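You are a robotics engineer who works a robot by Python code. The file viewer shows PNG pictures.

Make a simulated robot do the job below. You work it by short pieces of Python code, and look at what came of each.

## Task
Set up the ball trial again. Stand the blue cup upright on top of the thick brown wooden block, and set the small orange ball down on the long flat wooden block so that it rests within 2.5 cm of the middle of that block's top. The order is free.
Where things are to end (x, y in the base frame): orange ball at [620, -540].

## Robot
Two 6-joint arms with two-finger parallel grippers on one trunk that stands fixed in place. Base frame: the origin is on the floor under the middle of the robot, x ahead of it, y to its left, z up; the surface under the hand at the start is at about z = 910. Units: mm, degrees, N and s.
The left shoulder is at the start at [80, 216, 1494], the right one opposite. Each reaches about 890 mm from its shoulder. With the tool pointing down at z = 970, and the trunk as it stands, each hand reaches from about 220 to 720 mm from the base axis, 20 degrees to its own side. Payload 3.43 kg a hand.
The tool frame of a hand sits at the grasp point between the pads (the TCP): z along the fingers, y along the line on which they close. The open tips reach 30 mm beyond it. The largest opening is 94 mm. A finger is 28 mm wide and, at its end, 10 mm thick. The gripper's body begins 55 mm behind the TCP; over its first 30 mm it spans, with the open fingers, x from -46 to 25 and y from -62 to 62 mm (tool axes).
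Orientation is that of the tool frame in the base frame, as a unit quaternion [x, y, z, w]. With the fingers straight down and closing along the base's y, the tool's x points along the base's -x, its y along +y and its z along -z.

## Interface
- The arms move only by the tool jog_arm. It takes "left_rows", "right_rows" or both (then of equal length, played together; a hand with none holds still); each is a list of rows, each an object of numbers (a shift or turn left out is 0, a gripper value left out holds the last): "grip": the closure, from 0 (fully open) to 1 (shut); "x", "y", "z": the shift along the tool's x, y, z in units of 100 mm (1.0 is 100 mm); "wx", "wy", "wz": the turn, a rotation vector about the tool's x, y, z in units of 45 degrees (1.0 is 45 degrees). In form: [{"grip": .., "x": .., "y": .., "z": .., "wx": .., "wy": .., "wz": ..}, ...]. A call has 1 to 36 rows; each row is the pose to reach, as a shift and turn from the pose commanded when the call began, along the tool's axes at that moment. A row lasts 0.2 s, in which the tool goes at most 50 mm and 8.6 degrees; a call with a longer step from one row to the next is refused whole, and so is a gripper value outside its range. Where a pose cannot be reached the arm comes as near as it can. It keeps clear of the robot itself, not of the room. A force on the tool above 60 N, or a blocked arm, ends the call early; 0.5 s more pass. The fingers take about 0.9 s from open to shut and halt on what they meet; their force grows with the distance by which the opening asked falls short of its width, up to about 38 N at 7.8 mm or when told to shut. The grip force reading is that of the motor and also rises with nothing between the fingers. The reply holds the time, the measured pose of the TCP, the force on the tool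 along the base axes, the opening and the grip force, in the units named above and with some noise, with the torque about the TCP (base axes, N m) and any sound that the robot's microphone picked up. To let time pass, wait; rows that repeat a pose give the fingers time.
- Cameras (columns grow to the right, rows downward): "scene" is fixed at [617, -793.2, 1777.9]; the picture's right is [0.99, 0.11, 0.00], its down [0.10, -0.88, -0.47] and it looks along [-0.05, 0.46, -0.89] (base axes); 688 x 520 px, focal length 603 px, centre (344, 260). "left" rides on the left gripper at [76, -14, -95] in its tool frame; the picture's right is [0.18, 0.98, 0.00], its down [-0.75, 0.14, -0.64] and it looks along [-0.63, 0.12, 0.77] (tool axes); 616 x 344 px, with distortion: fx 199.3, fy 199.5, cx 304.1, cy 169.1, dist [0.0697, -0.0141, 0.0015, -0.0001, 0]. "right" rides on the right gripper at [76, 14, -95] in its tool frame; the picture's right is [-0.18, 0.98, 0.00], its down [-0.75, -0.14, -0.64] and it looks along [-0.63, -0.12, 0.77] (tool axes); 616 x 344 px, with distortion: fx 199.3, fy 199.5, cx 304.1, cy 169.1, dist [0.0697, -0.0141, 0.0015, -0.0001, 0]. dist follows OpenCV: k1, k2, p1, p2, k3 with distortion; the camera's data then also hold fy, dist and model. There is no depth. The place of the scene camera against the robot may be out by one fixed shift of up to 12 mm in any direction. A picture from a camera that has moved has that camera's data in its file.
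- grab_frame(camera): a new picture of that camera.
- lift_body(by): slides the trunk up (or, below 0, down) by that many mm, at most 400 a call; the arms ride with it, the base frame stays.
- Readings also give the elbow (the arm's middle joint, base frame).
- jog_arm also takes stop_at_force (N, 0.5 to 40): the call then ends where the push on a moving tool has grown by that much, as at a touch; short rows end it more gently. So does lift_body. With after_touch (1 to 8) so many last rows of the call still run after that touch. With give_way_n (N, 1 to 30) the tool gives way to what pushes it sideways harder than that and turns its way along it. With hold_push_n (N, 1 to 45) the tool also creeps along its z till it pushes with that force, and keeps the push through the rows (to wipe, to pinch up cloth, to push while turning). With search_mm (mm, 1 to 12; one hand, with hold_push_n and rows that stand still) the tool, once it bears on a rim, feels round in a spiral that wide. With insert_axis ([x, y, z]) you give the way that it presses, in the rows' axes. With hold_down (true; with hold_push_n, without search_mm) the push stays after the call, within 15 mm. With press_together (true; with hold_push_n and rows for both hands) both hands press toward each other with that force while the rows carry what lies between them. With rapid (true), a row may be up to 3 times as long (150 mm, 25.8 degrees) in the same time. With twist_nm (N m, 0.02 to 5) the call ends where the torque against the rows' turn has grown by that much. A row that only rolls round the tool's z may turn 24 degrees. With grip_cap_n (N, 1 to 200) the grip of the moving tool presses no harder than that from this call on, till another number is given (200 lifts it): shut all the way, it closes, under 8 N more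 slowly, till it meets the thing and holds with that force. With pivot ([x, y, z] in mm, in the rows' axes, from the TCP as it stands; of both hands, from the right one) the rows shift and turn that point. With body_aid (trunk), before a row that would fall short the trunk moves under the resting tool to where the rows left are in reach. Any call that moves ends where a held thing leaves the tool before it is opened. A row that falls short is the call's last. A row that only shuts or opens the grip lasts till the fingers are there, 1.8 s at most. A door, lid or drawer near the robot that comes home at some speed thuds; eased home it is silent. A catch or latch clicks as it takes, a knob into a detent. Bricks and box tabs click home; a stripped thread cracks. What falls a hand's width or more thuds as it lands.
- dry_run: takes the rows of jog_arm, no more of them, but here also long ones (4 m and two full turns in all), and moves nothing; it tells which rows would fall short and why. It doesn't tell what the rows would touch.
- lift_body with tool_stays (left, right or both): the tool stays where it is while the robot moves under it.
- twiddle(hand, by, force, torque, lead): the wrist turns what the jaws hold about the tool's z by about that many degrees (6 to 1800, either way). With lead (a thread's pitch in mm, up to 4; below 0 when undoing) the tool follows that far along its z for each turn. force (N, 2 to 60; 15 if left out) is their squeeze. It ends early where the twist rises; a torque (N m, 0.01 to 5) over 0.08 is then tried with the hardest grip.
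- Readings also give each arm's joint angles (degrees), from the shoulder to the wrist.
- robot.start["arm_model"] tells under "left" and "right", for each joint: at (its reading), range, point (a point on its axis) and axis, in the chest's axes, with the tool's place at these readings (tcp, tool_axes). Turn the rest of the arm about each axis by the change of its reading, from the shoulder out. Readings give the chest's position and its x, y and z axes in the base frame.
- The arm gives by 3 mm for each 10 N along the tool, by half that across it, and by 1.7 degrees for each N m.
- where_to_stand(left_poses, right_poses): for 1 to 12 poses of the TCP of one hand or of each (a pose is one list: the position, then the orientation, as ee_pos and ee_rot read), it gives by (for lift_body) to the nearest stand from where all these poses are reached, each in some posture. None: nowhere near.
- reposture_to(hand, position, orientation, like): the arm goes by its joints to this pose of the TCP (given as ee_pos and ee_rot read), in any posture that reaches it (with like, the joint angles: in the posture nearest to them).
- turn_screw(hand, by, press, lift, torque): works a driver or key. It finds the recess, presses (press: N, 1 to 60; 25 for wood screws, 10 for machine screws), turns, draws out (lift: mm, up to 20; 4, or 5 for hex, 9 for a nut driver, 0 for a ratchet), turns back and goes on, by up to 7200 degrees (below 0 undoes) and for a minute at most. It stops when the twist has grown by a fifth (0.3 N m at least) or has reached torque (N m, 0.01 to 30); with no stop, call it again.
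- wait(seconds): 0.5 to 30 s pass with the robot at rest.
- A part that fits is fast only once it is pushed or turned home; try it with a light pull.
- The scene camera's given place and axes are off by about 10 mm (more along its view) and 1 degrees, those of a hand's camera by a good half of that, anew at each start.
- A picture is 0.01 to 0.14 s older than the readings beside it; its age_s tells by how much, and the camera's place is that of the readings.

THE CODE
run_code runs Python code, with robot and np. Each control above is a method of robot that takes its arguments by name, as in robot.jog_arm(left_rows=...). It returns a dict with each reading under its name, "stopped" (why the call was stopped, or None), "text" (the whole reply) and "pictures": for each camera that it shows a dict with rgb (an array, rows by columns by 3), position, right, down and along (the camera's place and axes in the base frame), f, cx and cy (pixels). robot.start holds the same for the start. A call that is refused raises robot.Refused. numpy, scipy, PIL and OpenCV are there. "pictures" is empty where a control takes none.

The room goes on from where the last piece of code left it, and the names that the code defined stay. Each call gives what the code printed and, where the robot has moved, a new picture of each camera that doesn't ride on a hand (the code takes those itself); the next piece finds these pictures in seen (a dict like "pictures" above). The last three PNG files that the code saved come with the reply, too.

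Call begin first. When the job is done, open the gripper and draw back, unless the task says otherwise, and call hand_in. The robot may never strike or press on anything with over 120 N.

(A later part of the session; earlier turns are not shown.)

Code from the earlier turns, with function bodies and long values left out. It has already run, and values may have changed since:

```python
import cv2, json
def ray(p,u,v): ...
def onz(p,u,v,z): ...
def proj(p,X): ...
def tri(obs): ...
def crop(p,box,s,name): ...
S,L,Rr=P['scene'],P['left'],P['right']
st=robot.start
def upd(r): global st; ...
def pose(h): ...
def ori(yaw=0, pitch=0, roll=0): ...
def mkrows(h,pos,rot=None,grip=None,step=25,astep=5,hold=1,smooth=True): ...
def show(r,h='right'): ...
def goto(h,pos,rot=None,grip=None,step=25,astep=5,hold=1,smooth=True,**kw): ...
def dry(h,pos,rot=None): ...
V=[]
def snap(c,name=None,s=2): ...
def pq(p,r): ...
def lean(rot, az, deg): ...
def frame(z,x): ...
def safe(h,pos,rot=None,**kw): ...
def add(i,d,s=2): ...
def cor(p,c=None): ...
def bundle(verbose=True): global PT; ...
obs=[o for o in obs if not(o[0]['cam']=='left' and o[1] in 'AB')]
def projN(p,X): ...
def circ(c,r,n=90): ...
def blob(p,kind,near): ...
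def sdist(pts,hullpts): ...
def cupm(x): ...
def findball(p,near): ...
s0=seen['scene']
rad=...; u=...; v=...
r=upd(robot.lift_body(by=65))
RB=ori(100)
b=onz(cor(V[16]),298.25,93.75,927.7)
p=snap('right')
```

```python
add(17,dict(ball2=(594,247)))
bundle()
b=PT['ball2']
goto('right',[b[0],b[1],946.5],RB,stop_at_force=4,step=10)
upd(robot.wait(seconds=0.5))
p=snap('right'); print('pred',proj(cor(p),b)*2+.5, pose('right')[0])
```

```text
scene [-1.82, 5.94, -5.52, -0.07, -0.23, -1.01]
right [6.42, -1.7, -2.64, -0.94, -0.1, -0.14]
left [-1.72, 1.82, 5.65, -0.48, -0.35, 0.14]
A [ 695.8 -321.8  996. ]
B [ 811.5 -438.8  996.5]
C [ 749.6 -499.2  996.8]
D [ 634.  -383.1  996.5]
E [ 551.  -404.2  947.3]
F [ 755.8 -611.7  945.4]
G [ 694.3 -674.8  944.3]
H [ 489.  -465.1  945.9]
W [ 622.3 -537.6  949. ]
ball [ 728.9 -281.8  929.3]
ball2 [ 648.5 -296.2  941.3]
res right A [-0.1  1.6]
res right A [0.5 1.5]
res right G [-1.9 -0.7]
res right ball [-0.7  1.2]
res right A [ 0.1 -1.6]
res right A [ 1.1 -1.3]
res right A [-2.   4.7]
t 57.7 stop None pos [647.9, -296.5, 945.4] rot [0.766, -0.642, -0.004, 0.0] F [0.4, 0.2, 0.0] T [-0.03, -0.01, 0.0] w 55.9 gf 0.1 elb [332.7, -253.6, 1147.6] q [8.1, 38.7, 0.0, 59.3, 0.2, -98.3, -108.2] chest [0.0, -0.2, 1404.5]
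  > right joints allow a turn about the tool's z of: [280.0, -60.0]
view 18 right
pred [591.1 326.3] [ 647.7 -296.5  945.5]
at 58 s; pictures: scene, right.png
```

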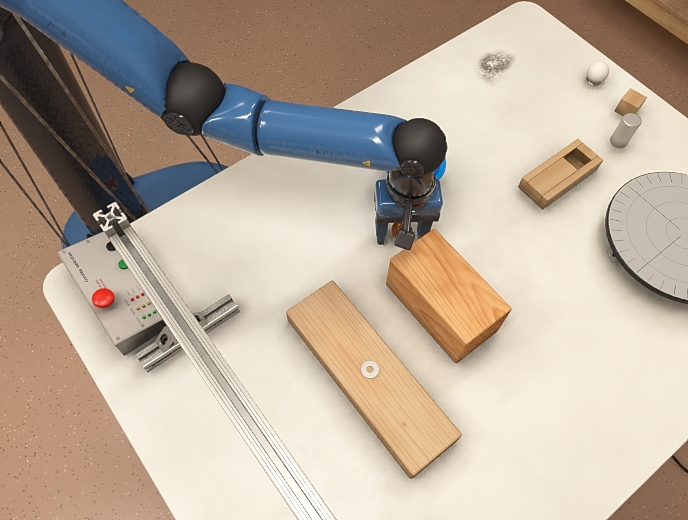

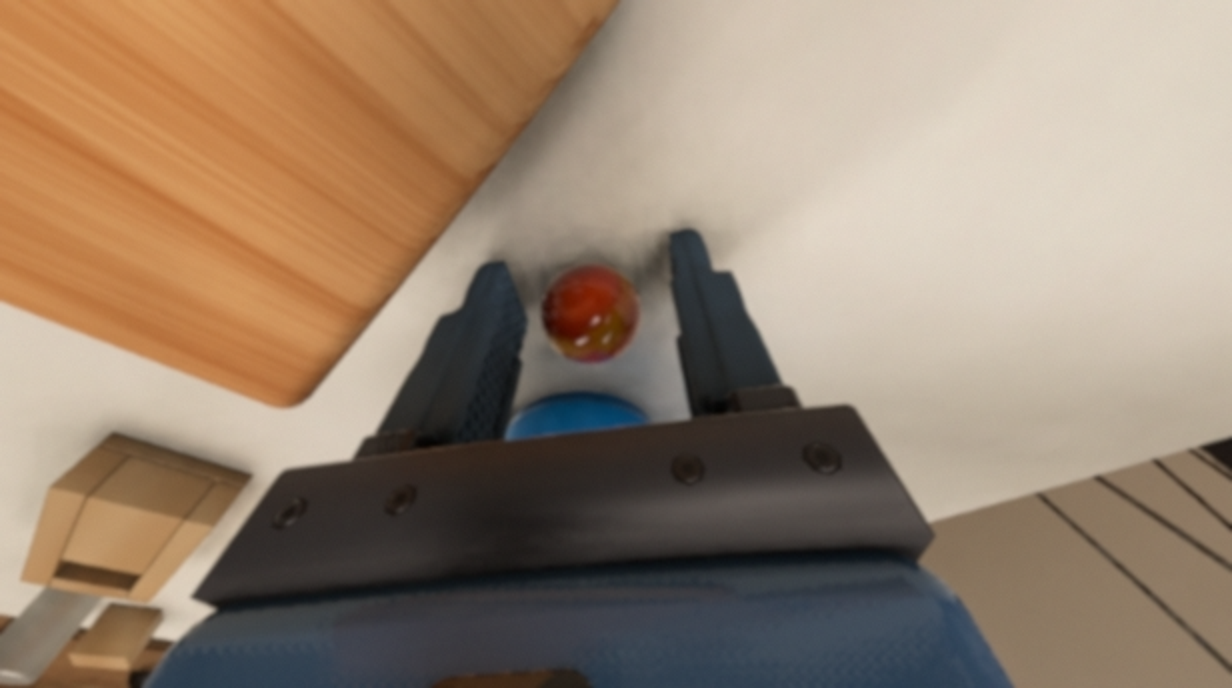

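```python
add(18,dict(ball2=(590.5,313.5)))
obs=[o for o in obs if not(o[0] is V[10] and o[1]=='A')]
bundle()
for i,(u,v) in {16:(597,188),17:(594,247),18:(590.5,313.5)}.items():
    print(i,onz(cor(V[i]),u/2-.25,v/2-.25,928), V[i]['tcp'], V[i]['position'])
p=V[18];q=cor(p)
for x in (14,-14):
    for y in (-28,28): print(x,y,proj(q,p['tcp']+p['rot'].apply([x,y,30]))*2+.5)
print('mid',proj(q,p['tcp']+p['rot'].apply([0,0,17.5]))*2+.5)
crop(p,(220,90,380,220),7,'a.png')
```

```text
scene [-2.01, 4.58, -4.42, -0.17, -0.21, -1.01]
right [6.61, -0.98, -1.96, -0.74, -0.13, -0.18]
left [-1.55, 1.75, 5.72, -0.49, -0.34, 0.17]
A [ 695.8 -322.2  995.7]
B [ 811.7 -438.6  996. ]
C [ 749.7 -499.1  996.4]
D [ 634.2 -383.2  996.4]
E [ 551.1 -404.3  947.1]
F [ 755.9 -611.6  944.9]
G [ 694.4 -674.6  944.1]
H [ 489.2 -465.2  945.7]
W [ 622.4 -537.6  949. ]
ball [ 729.  -281.7  928.7]
ball2 [ 649.2 -290.   927.5]
res right A [-0.5  1.5]
res right A [0.2 1.3]
res right A [-1.2 -0.4]
res right G [-2.  -0.7]
res right ball [-0.6  1.3]
res right A [-0.1 -1.4]
res right A [ 0.4 -2.8]
res right A [-2.3  3.3]
res right ball2 [ 0.1 -1.4]
16 [ 648.9 -291.2  928. ] [ 647.9 -286.9 1042.9] [ 647.1 -365.5 1136.8]
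17 [ 649.3 -288.9  928. ] [ 648.6 -291.7  987.3] [ 648. -368. 1082.]
18 [ 649.2 -290.8  928. ] [ 647.7 -296.5  945.5] [ 649.3 -374.2 1039.3]
14 -28 [509.4 259.1]
14 28 [669.  232.7]
-14 -28 [533.6 321. ]
-14 28 [675.  300.4]
mid [594.5 300.5]
at 58 s; pictures: a.png
```

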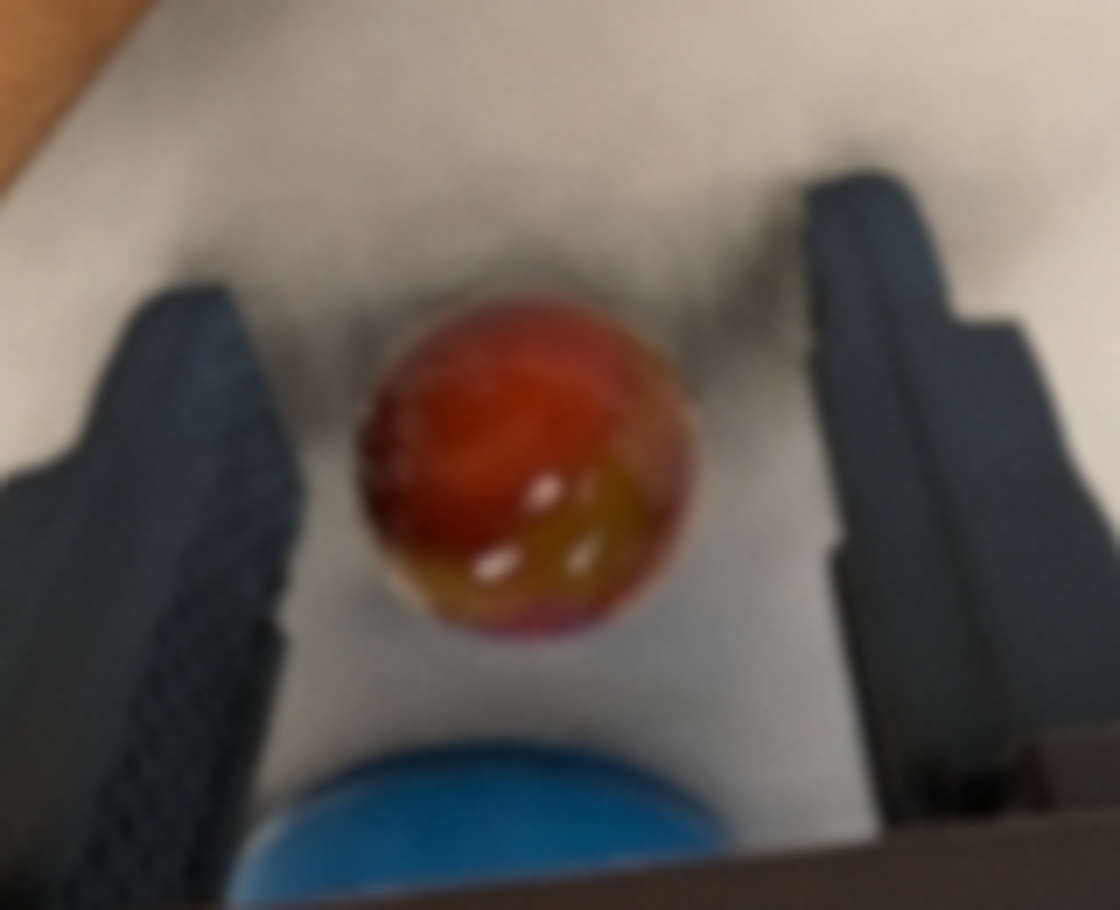

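```python
goto('right',[649,-290.5,946],RB,step=4)
r=upd(robot.jog_arm(right_rows=[{'grip':0.52}]*2)); show(r)
p=snap('right','a')
r=upd(robot.jog_arm(right_rows=[{'grip':1.0}]*6,grip_cap_n=14)); show(r)
p=snap('right')
```

```text
t 59.1 stop None pos [649.9, -289.4, 944.4] rot [0.766, -0.642, -0.004, 0.0] F [0.0, -0.1, -0.3] T [-0.02, -0.03, -0.04] w 55.9 gf 0.1 elb [334.5, -248.6, 1146.6] q [7.5, 38.7, 0.0, 59.2, 0.2, -98.2, -107.6] chest [-0.1, -0.2, 1404.5]
  > right joints allow a turn about the tool's z of: [280.0, -60.0]
t 60.1 stop None pos [649.8, -289.5, 944.0] rot [0.767, -0.642, 0.0, -0.003] F [0.4, 0.5, -0.9] T [0.01, 0.0, 0.02] w 45.1 gf 0.1 elb [331.8, -246.5, 1138.1] q [7.5, 38.3, 0.0, 59.8, 0.3, -98.0, -107.6] chest [-0.1, -0.2, 1404.5]
  > right joints allow a turn about the tool's z of: [280.0, -60.0]
view 19 right
t 62.5 stop None pos [650.2, -289.7, 944.0] rot [0.767, -0.642, -0.001, -0.002] F [0.5, -1.3, -0.6] T [-0.01, 0.01, 0.01] w 34.7 gf 11.2 elb [334.3, -249.7, 1145.0] q [7.5, 38.5, 0.0, 59.4, 0.3, -97.9, -107.6] chest [-0.1, -0.3, 1404.5]
  > right joints allow a turn about the tool's z of: [280.0, -60.0]
view 20 right
at 63 s; pictures: scene, a.png, right.png
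```

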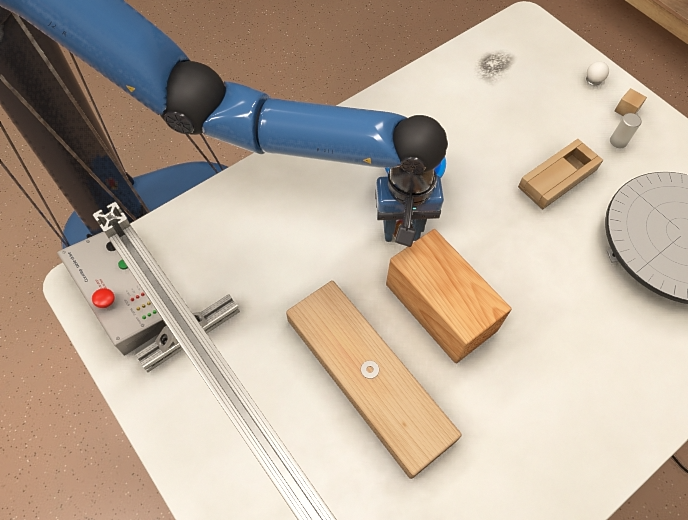

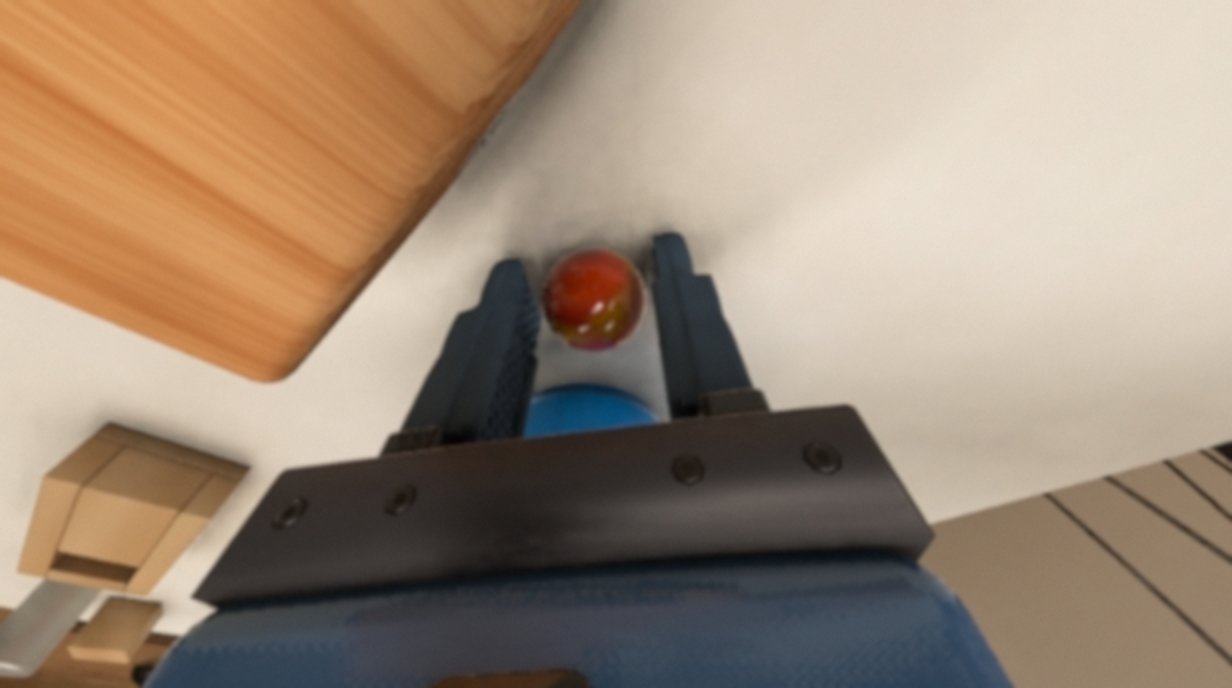

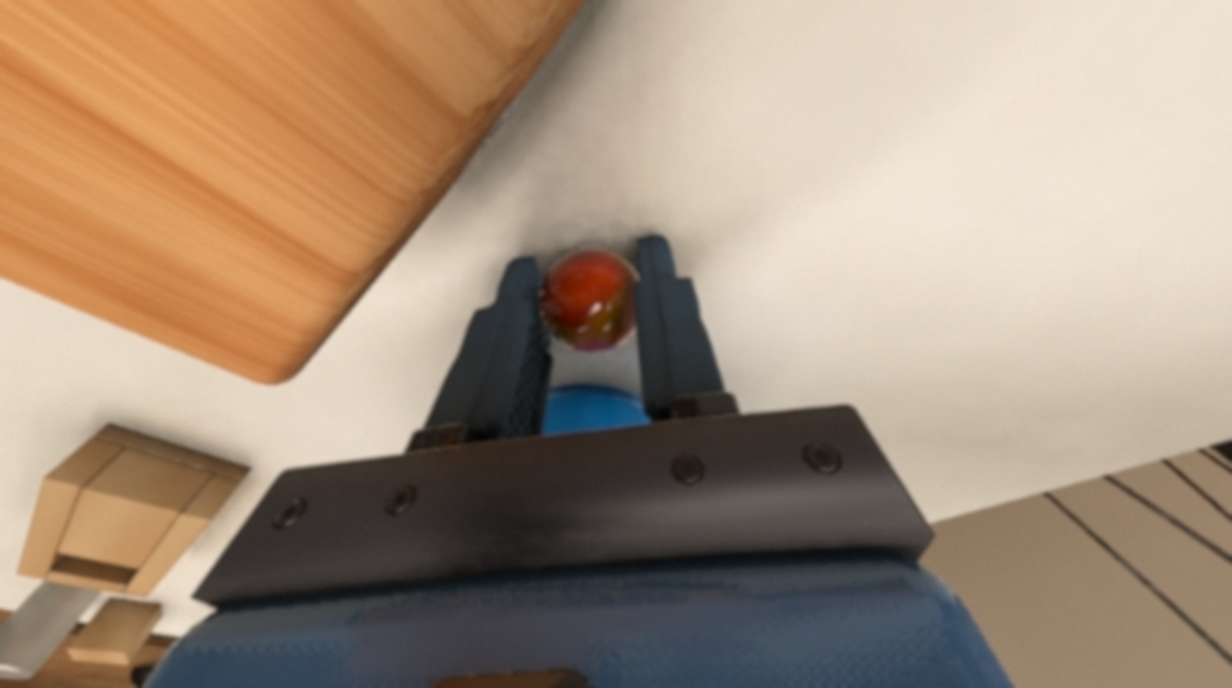

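```python
goto('right',[650,-289.7,1045],RB,step=15)
upd(robot.wait(seconds=0.5))
p=snap('right')
```

```text
t 65.0 stop None pos [650.2, -290.2, 1046.1] rot [0.766, -0.642, 0.004, 0.001] F [0.0, -0.7, -0.1] T [0.01, 0.02, -0.03] w 34.7 gf 11.2 elb [344.4, -250.1, 1155.5] q [7.4, 41.7, 0.0, 72.2, -0.2, -113.7, -107.6] chest [-0.2, -0.1, 1404.5]
  > right joints allow a turn about the tool's z of: [280.0, -60.0]
view 21 right
at 66 s; pictures: scene, right.png
```

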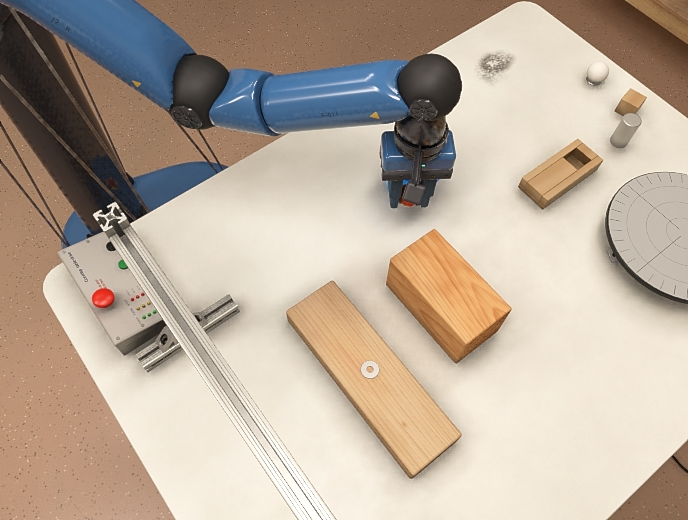

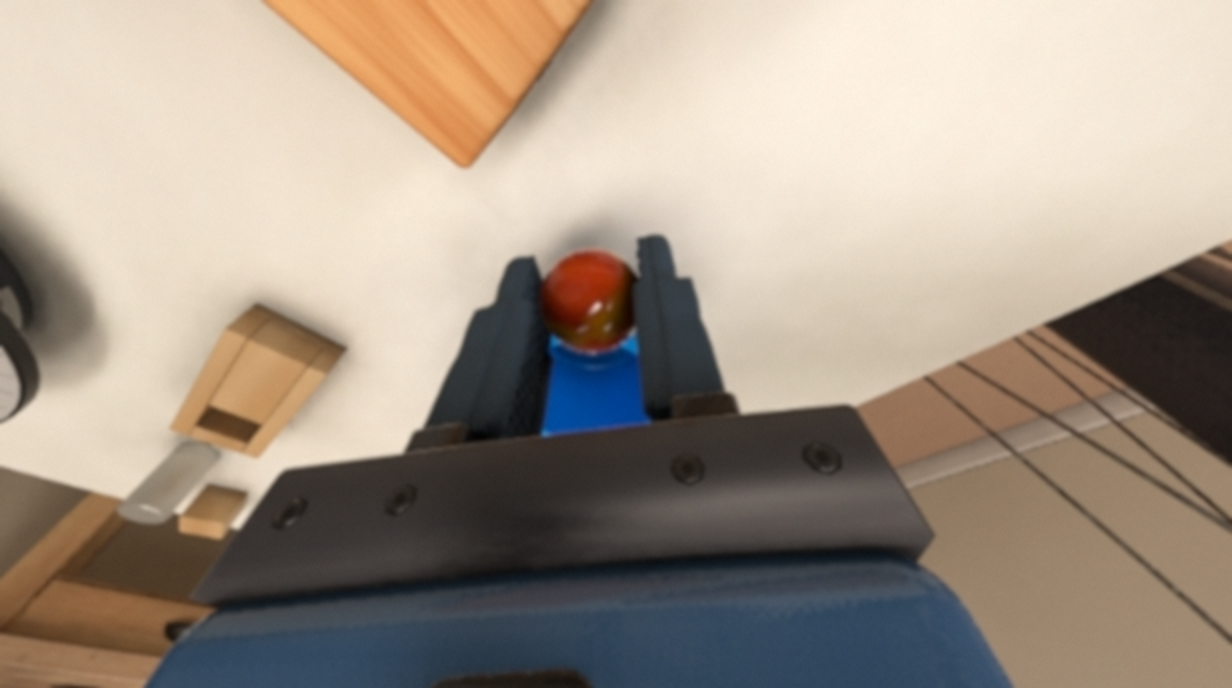

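```python
RW=ori(45)
safe('right',[670,-370,1070],ori(75),step=20)
safe('right',[640,-480,1060],RW,step=20)
upd(robot.wait(seconds=0.5))
p=snap('right'); print('pred',proj(cor(p),PT['W'])*2+.5)
def postclear():
    sh=np.array([80,-216.]);e=np.array(st['right_elbow'][:2]);d=(e-sh)/np.linalg.norm(e-sh);v=np.array([350,-508])-sh
    return d[0]*v[1]-d[1]*v[0]
print(postclear())
```

```text
t 67.6 stop None pos [669.2, -368.0, 1070.6] rot [-0.607, 0.795, 0.002, -0.001] F [0.4, 0.0, -1.0] T [0.02, -0.01, 0.03] w 34.7 gf 12.1 elb [371.5, -291.2, 1197.1] q [14.6, 49.8, 0.0, 61.0, 0.0, -111.1, -89.3] chest [-0.1, -0.3, 1404.5]
  > right joints allow a turn about the tool's z of: [260.0, -80.0]
t 69.9 stop None pos [639.3, -481.9, 1060.8] rot [-0.384, 0.923, 0.002, 0.001] F [-0.5, 0.6, -0.2] T [0.01, 0.01, 0.0] w 34.7 gf 11.1 elb [358.2, -347.2, 1204.6] q [25.5, 51.2, 0.0, 56.4, 0.2, -107.7, -70.5] chest [-0.1, -0.3, 1404.5]
  > right joints allow a turn about the tool's z of: [240.0, -100.0]
view 22 right
pred [510.4  84.8]
-148.93562502389096
at 70 s; pictures: scene, right.png
```

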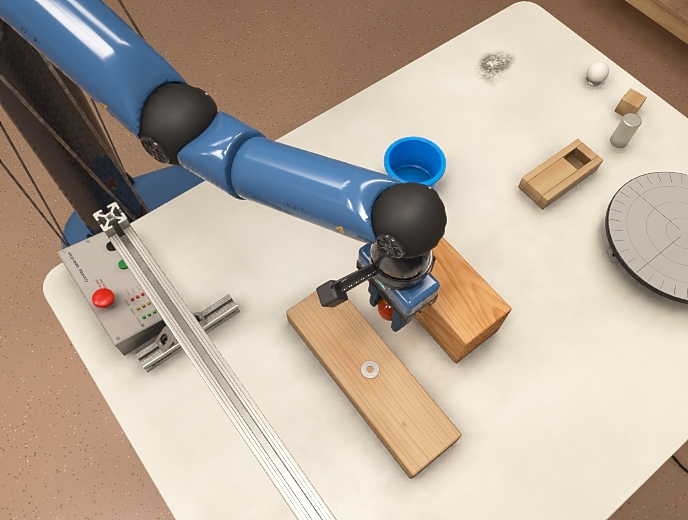

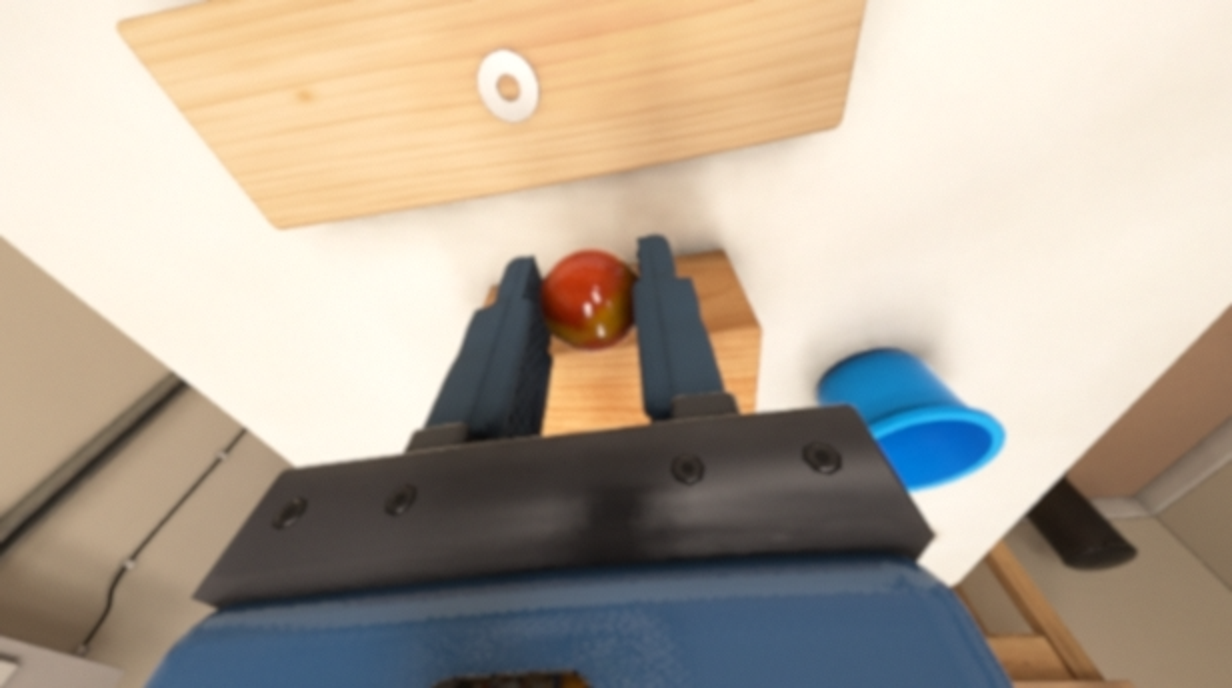

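```python
add(22,dict(W=(508,86.5),F=(278,229),G=(118,23),E=(840,126)))
W=PT['W']
safe('right',[W[0]+8,W[1]+8,1040],RW,step=15)
upd(robot.wait(seconds=0.5)); p=snap('right','a'); print('pred',proj(cor(p),PT['W'])*2+.5,postclear())
safe('right',[W[0]+15,W[1]+15,997],RW,step=10,stop_at_force=4)
upd(robot.wait(seconds=0.5)); p=snap('right','b'); print('pred',proj(cor(p),PT['W'])*2+.5,postclear())
```

```text
t 71.8 stop None pos [631.3, -529.7, 1040.2] rot [-0.384, 0.923, -0.001, -0.002] F [-0.2, 0.1, 0.8] T [0.01, 0.0, 0.0] w 34.7 gf 11.1 elb [353.9, -369.6, 1220.4] q [29.6, 54.0, 0.0, 47.2, -0.2, -101.2, -74.8] chest [-0.2, -0.5, 1404.5]
  > right joints allow a turn about the tool's z of: [240.0, -90.0]
view 23 right
pred [592.2 183.9] -122.62182271147776
t 75.2 stop None pos [638.0, -523.2, 995.8] rot [-0.38, 0.925, -0.002, -0.002] F [-0.4, 0.0, -0.6] T [0.04, 0.01, 0.01] w 34.7 gf 11.1 elb [357.4, -369.0, 1222.7] q [28.8, 54.3, 0.0, 38.7, -0.2, -92.9, -73.4] chest [0.0, -0.4, 1404.5]
  > right joints allow a turn about the tool's z of: [240.0, -90.0]
view 24 right
pred [580.6 206.8] -125.2881641370627
at 76 s; pictures: scene, a.png, b.png
```

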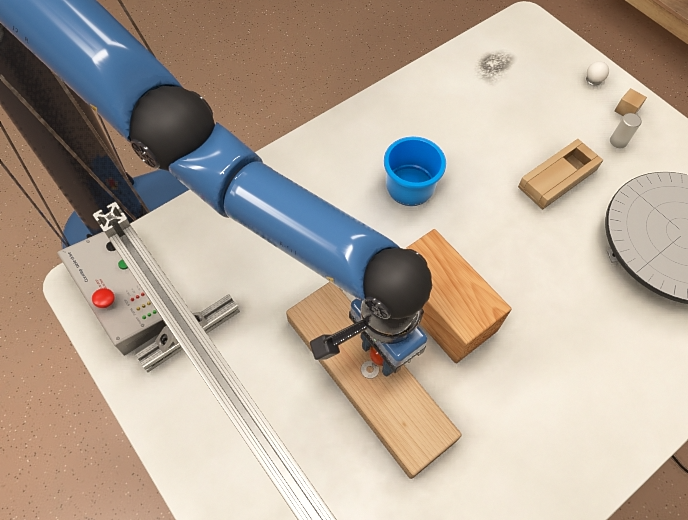

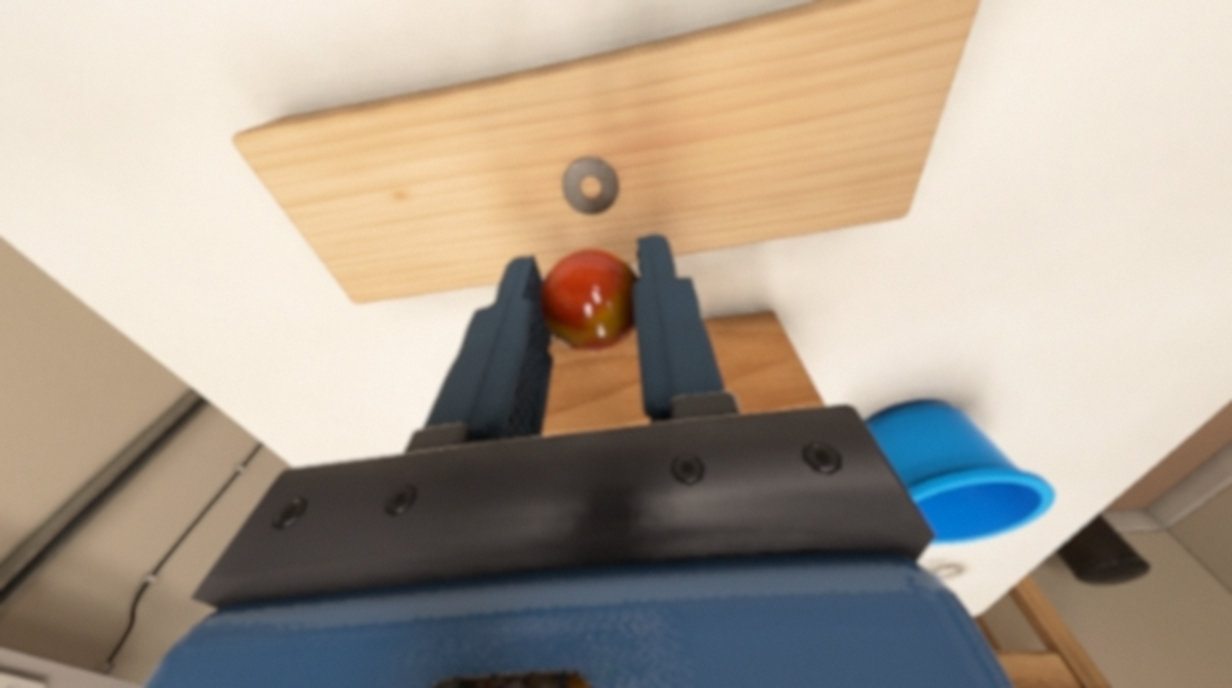

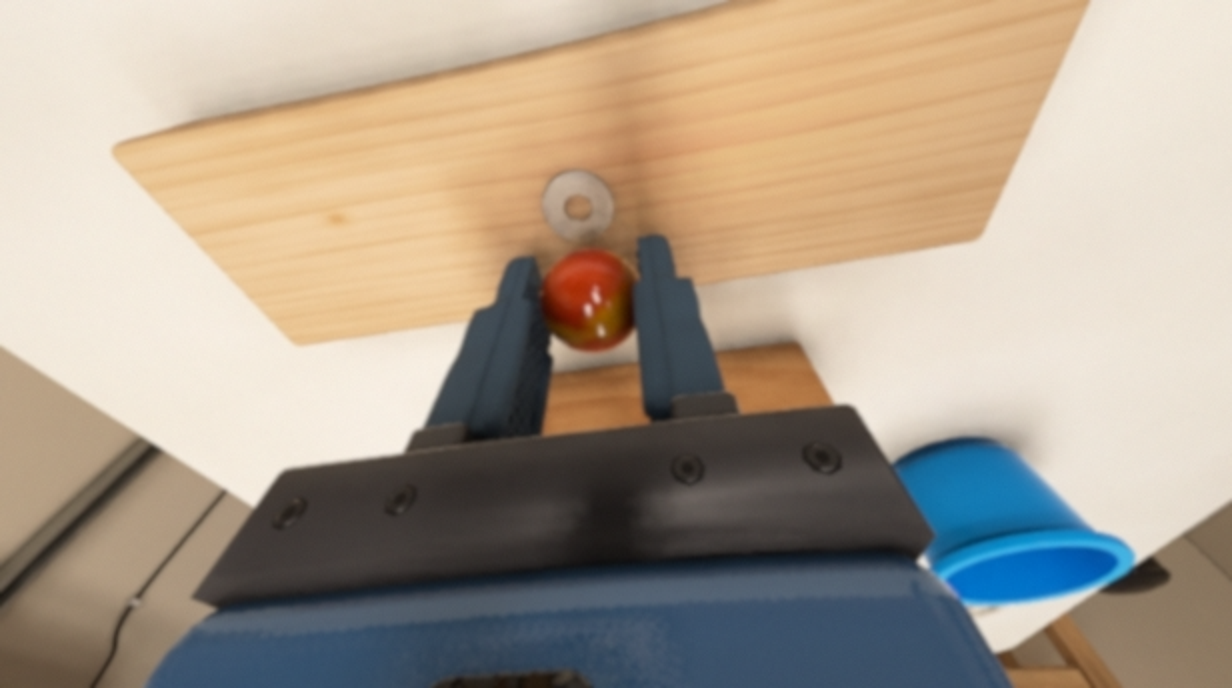

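```python
add(23,dict(W=(591,186),F=(355,303),G=(234,137),E=(908,216)))
add(24,dict(W=(578.5,207),F=(296,346),G=(113,151),E=(983,238)))
bundle(False)
p=V[24];q=cor(p)
o,d=ray(q,590.7/2-.25,300/2-.25); ot=p['rot'].inv().apply(o-p['tcp']); dt=p['rot'].inv().apply(d)
BT=ot+dt*(16.5-ot[2])/dt[2]; print('ball in tool',BT)
for i,(u,v) in {22:(508,86.5),23:(591,186),24:(578.5,207)}.items(): print(i,onz(cor(V[i]),u/2-.25,v/2-.25,948))
crop(p,(240,70,350,190),8,'a.png')
```

```text
scene [-1.61, 4.5, -2.06, -0.17, -0.21, -1.18]
right [7.0, -0.09, -2.15, -0.61, -0.11, -0.32]
left [-1.54, 1.77, 5.82, -0.49, -0.33, 0.17]
A [ 695.9 -322.   995.9]
B [ 811.6 -437.9  996.8]
C [ 750.  -498.6  997.2]
D [ 634.4 -383.2  996.9]
E [ 551.1 -404.8  947.9]
F [ 756.6 -610.2  947. ]
G [ 694.2 -669.3  948. ]
H [ 489.9 -465.3  946.7]
W [ 623.  -537.5  949.9]
ball [ 728.9 -281.4  929. ]
ball2 [ 648.8 -290.   928.5]
ball in tool [-0.3  1.4 16.5]
22 [ 624. -538.  948.]
23 [ 623.9 -536.9  948. ]
24 [ 623.5 -537.5  948. ]
at 76 s; pictures: a.png
```

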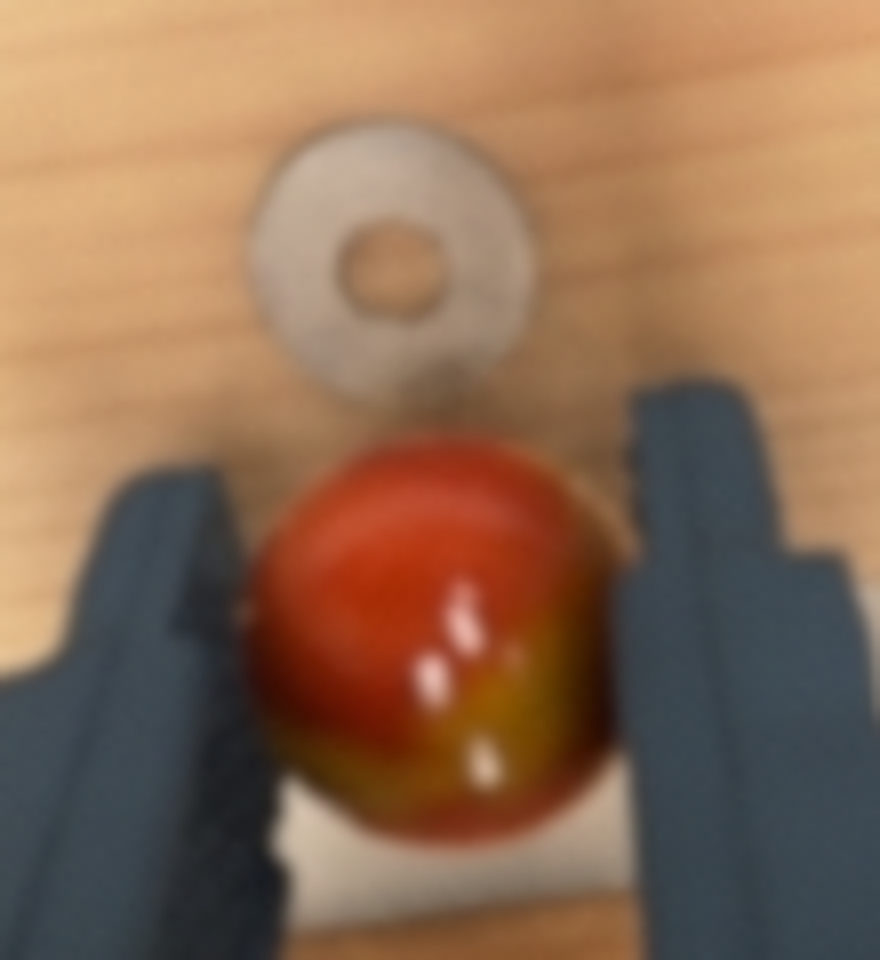

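```python
TW=np.array([623.7,-538.4])
goto('right',[*TW,990],RW,step=5,stop_at_force=3)
r=upd(robot.wait(seconds=0.6)); show(r)
p=snap('right'); print('pred',proj(cor(p),PT['W'])*2+.5,postclear())
```

```text
t 77.4 stop None pos [623.3, -538.5, 991.3] rot [-0.383, 0.924, 0.002, 0.003] F [0.6, -0.2, -0.6] T [-0.01, -0.02, 0.01] w 34.7 gf 11.1 elb [347.6, -374.9, 1214.9] q [30.8, 53.0, 0.0, 40.4, 0.4, -93.3, -75.8] chest [-0.1, -0.4, 1404.5]
  > right joints allow a turn about the tool's z of: [240.0, -90.0]
t 78.0 stop None pos [623.5, -538.4, 991.5] rot [-0.383, 0.924, 0.002, 0.003] F [1.0, -0.4, 0.4] T [0.01, -0.01, -0.03] w 34.7 gf 11.6 elb [347.6, -374.9, 1214.9] q [30.8, 53.0, 0.0, 40.4, 0.4, -93.3, -75.8] chest [-0.1, -0.4, 1404.5]
view 25 right
pred [594.9 258.8] -113.2189552808785
at 78 s; pictures: scene, right.png
```

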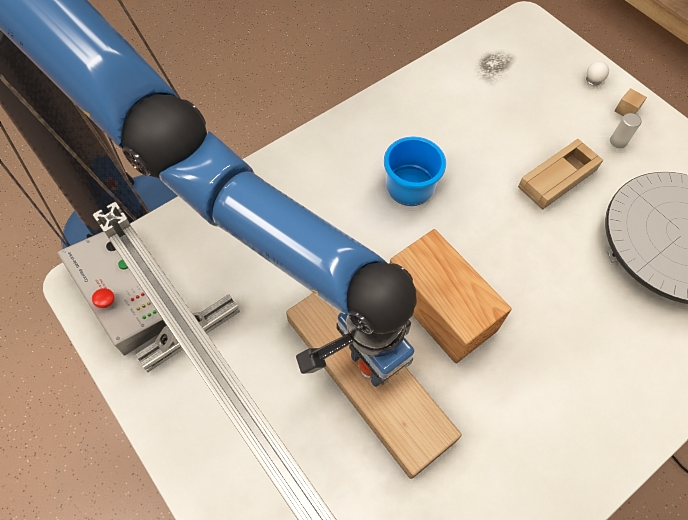

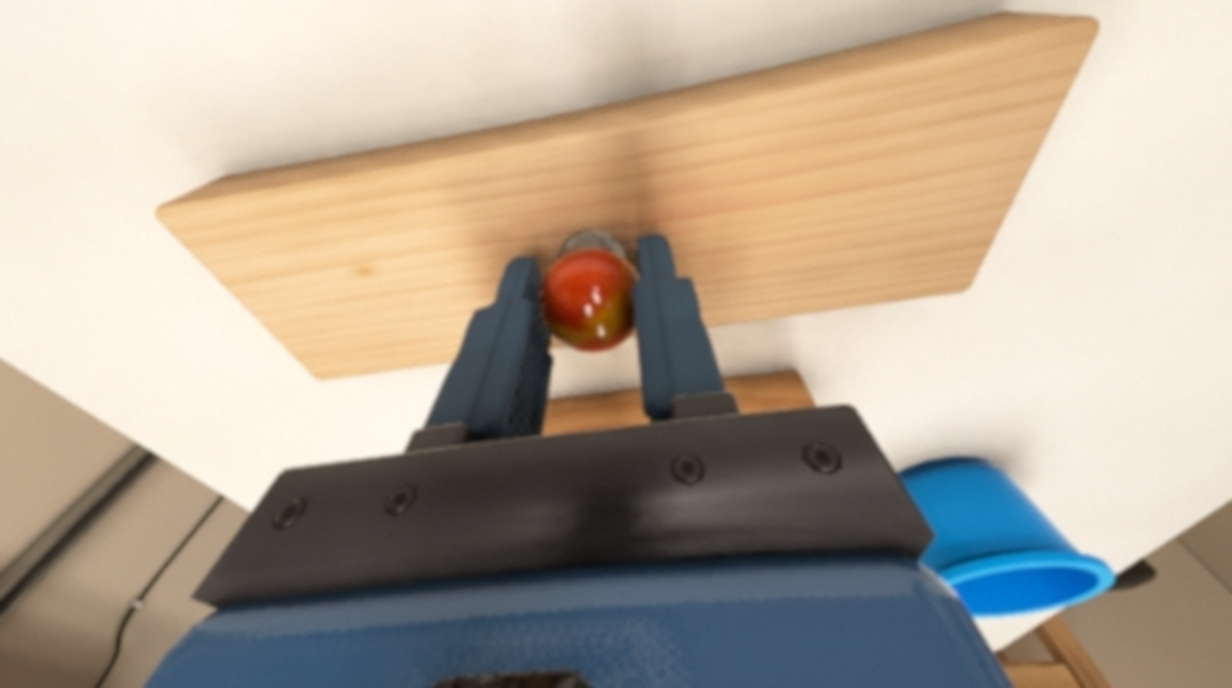

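```python
r=upd(robot.jog_arm(right_rows=[{'z':0.006*i} for i in range(1,25)],stop_at_force=2.0)); show(r)
r=upd(robot.wait(seconds=0.8)); show(r)
p=snap('right'); crop(p,(240,90,350,190),8,'a.png')
```

```text
t 81.8 stop stopped in row 16 (right hand): the force on the tool changed by as much as was asked; the commanded pose now lies on the row's line, as far along as the tool got pos [623.9, -538.2, 983.2] rot [-0.383, 0.924, 0.002, 0.003] F [0.0, -0.6, 0.7] T [0.03, 0.03, 0.03] w 34.7 gf 11.7 elb [345.9, -377.8, 1218.5] q [30.8, 53.4, 0.0, 38.3, 0.3, -91.6, -75.8] chest [-0.4, -0.2, 1404.5]
  > right joints allow a turn about the tool's z of: [240.0, -90.0]
  > stopped in row 16 (right hand): the force on the tool changed by as much as was asked; the commanded pose now lies on the row's line, as far along as the tool got
t 82.5 stop None pos [623.9, -538.2, 983.2] rot [-0.383, 0.924, 0.002, 0.003] F [-0.1, -0.4, 2.5] T [-0.04, 0.0, 0.01] w 34.7 gf 11.5 elb [345.9, -377.8, 1218.5] q [30.8, 53.4, 0.0, 38.3, 0.4, -91.6, -75.8] chest [-0.4, -0.2, 1404.5]
view 26 right
at 83 s; pictures: scene, right.png, a.png
```

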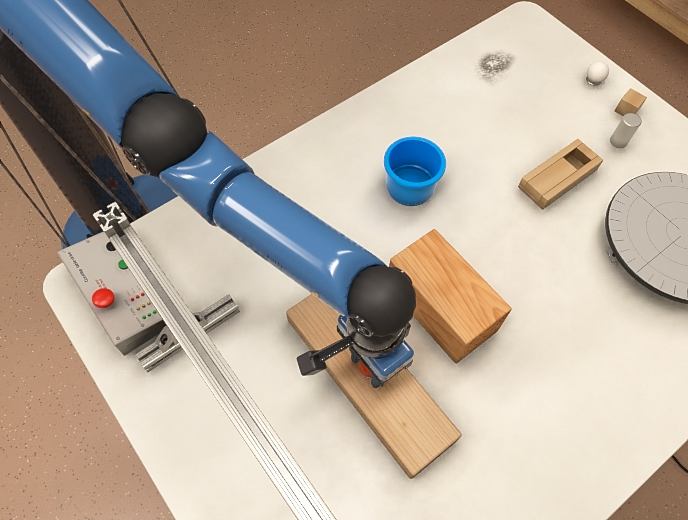

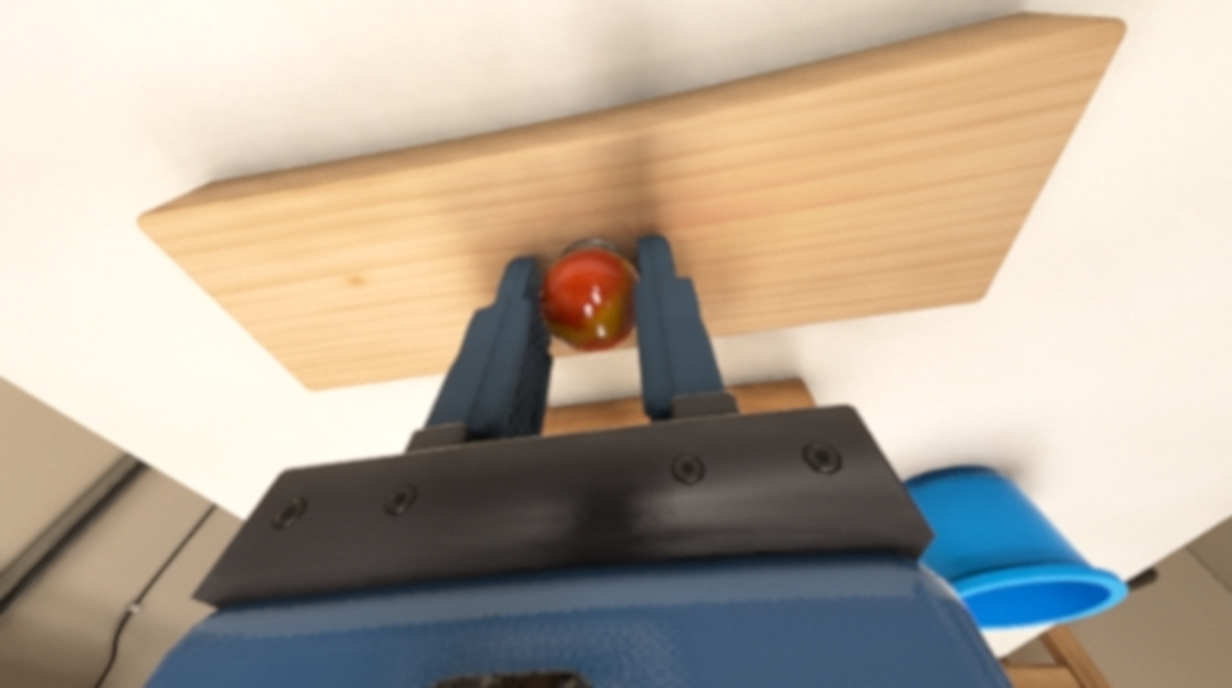

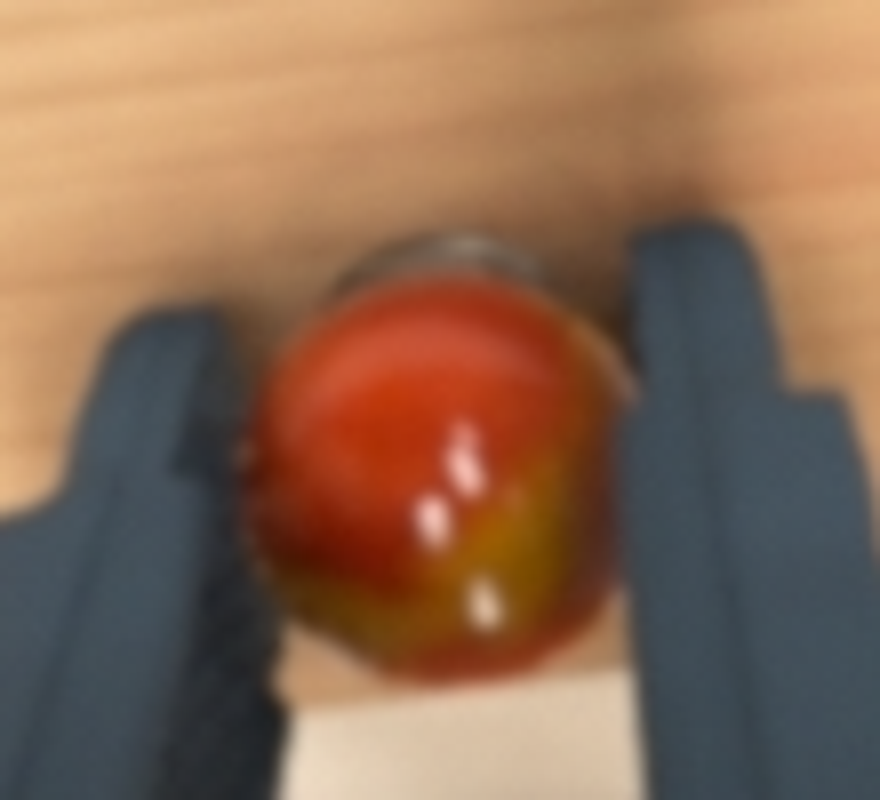

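```python
r=upd(robot.jog_arm(right_rows=[{'grip':g} for g in (0.635,0.635,0.59,0.59,0.555,0.555)])); show(r)
p=snap('right'); crop(p,(240,90,350,190),8,'a.png')
r=upd(robot.wait(seconds=1.5)); show(r)
p=snap('right'); crop(p,(240,90,350,190),8,'b.png')
```

```text
t 84.0 stop None pos [624.1, -537.8, 983.1] rot [-0.383, 0.924, 0.002, 0.003] F [-0.2, -0.3, -0.2] T [-0.02, 0.01, 0.01] w 41.3 gf 0.1 elb [345.9, -377.8, 1218.5] q [30.8, 53.3, 0.0, 38.3, 0.3, -91.7, -75.8] chest [-0.1, -0.3, 1404.5]
  > right joints allow a turn about the tool's z of: [240.0, -90.0]
view 27 right
t 85.5 stop None pos [624.0, -537.8, 983.1] rot [-0.383, 0.924, 0.002, 0.003] F [0.0, 0.2, 0.3] T [-0.02, -0.03, 0.0] w 41.3 gf 0.1 elb [345.9, -377.8, 1218.5] q [30.8, 53.3, 0.0, 38.4, 0.3, -91.7, -75.8] chest [-0.2, -0.3, 1404.5]
view 28 right
at 85 s; pictures: scene, a.png, right.png, b.png
```

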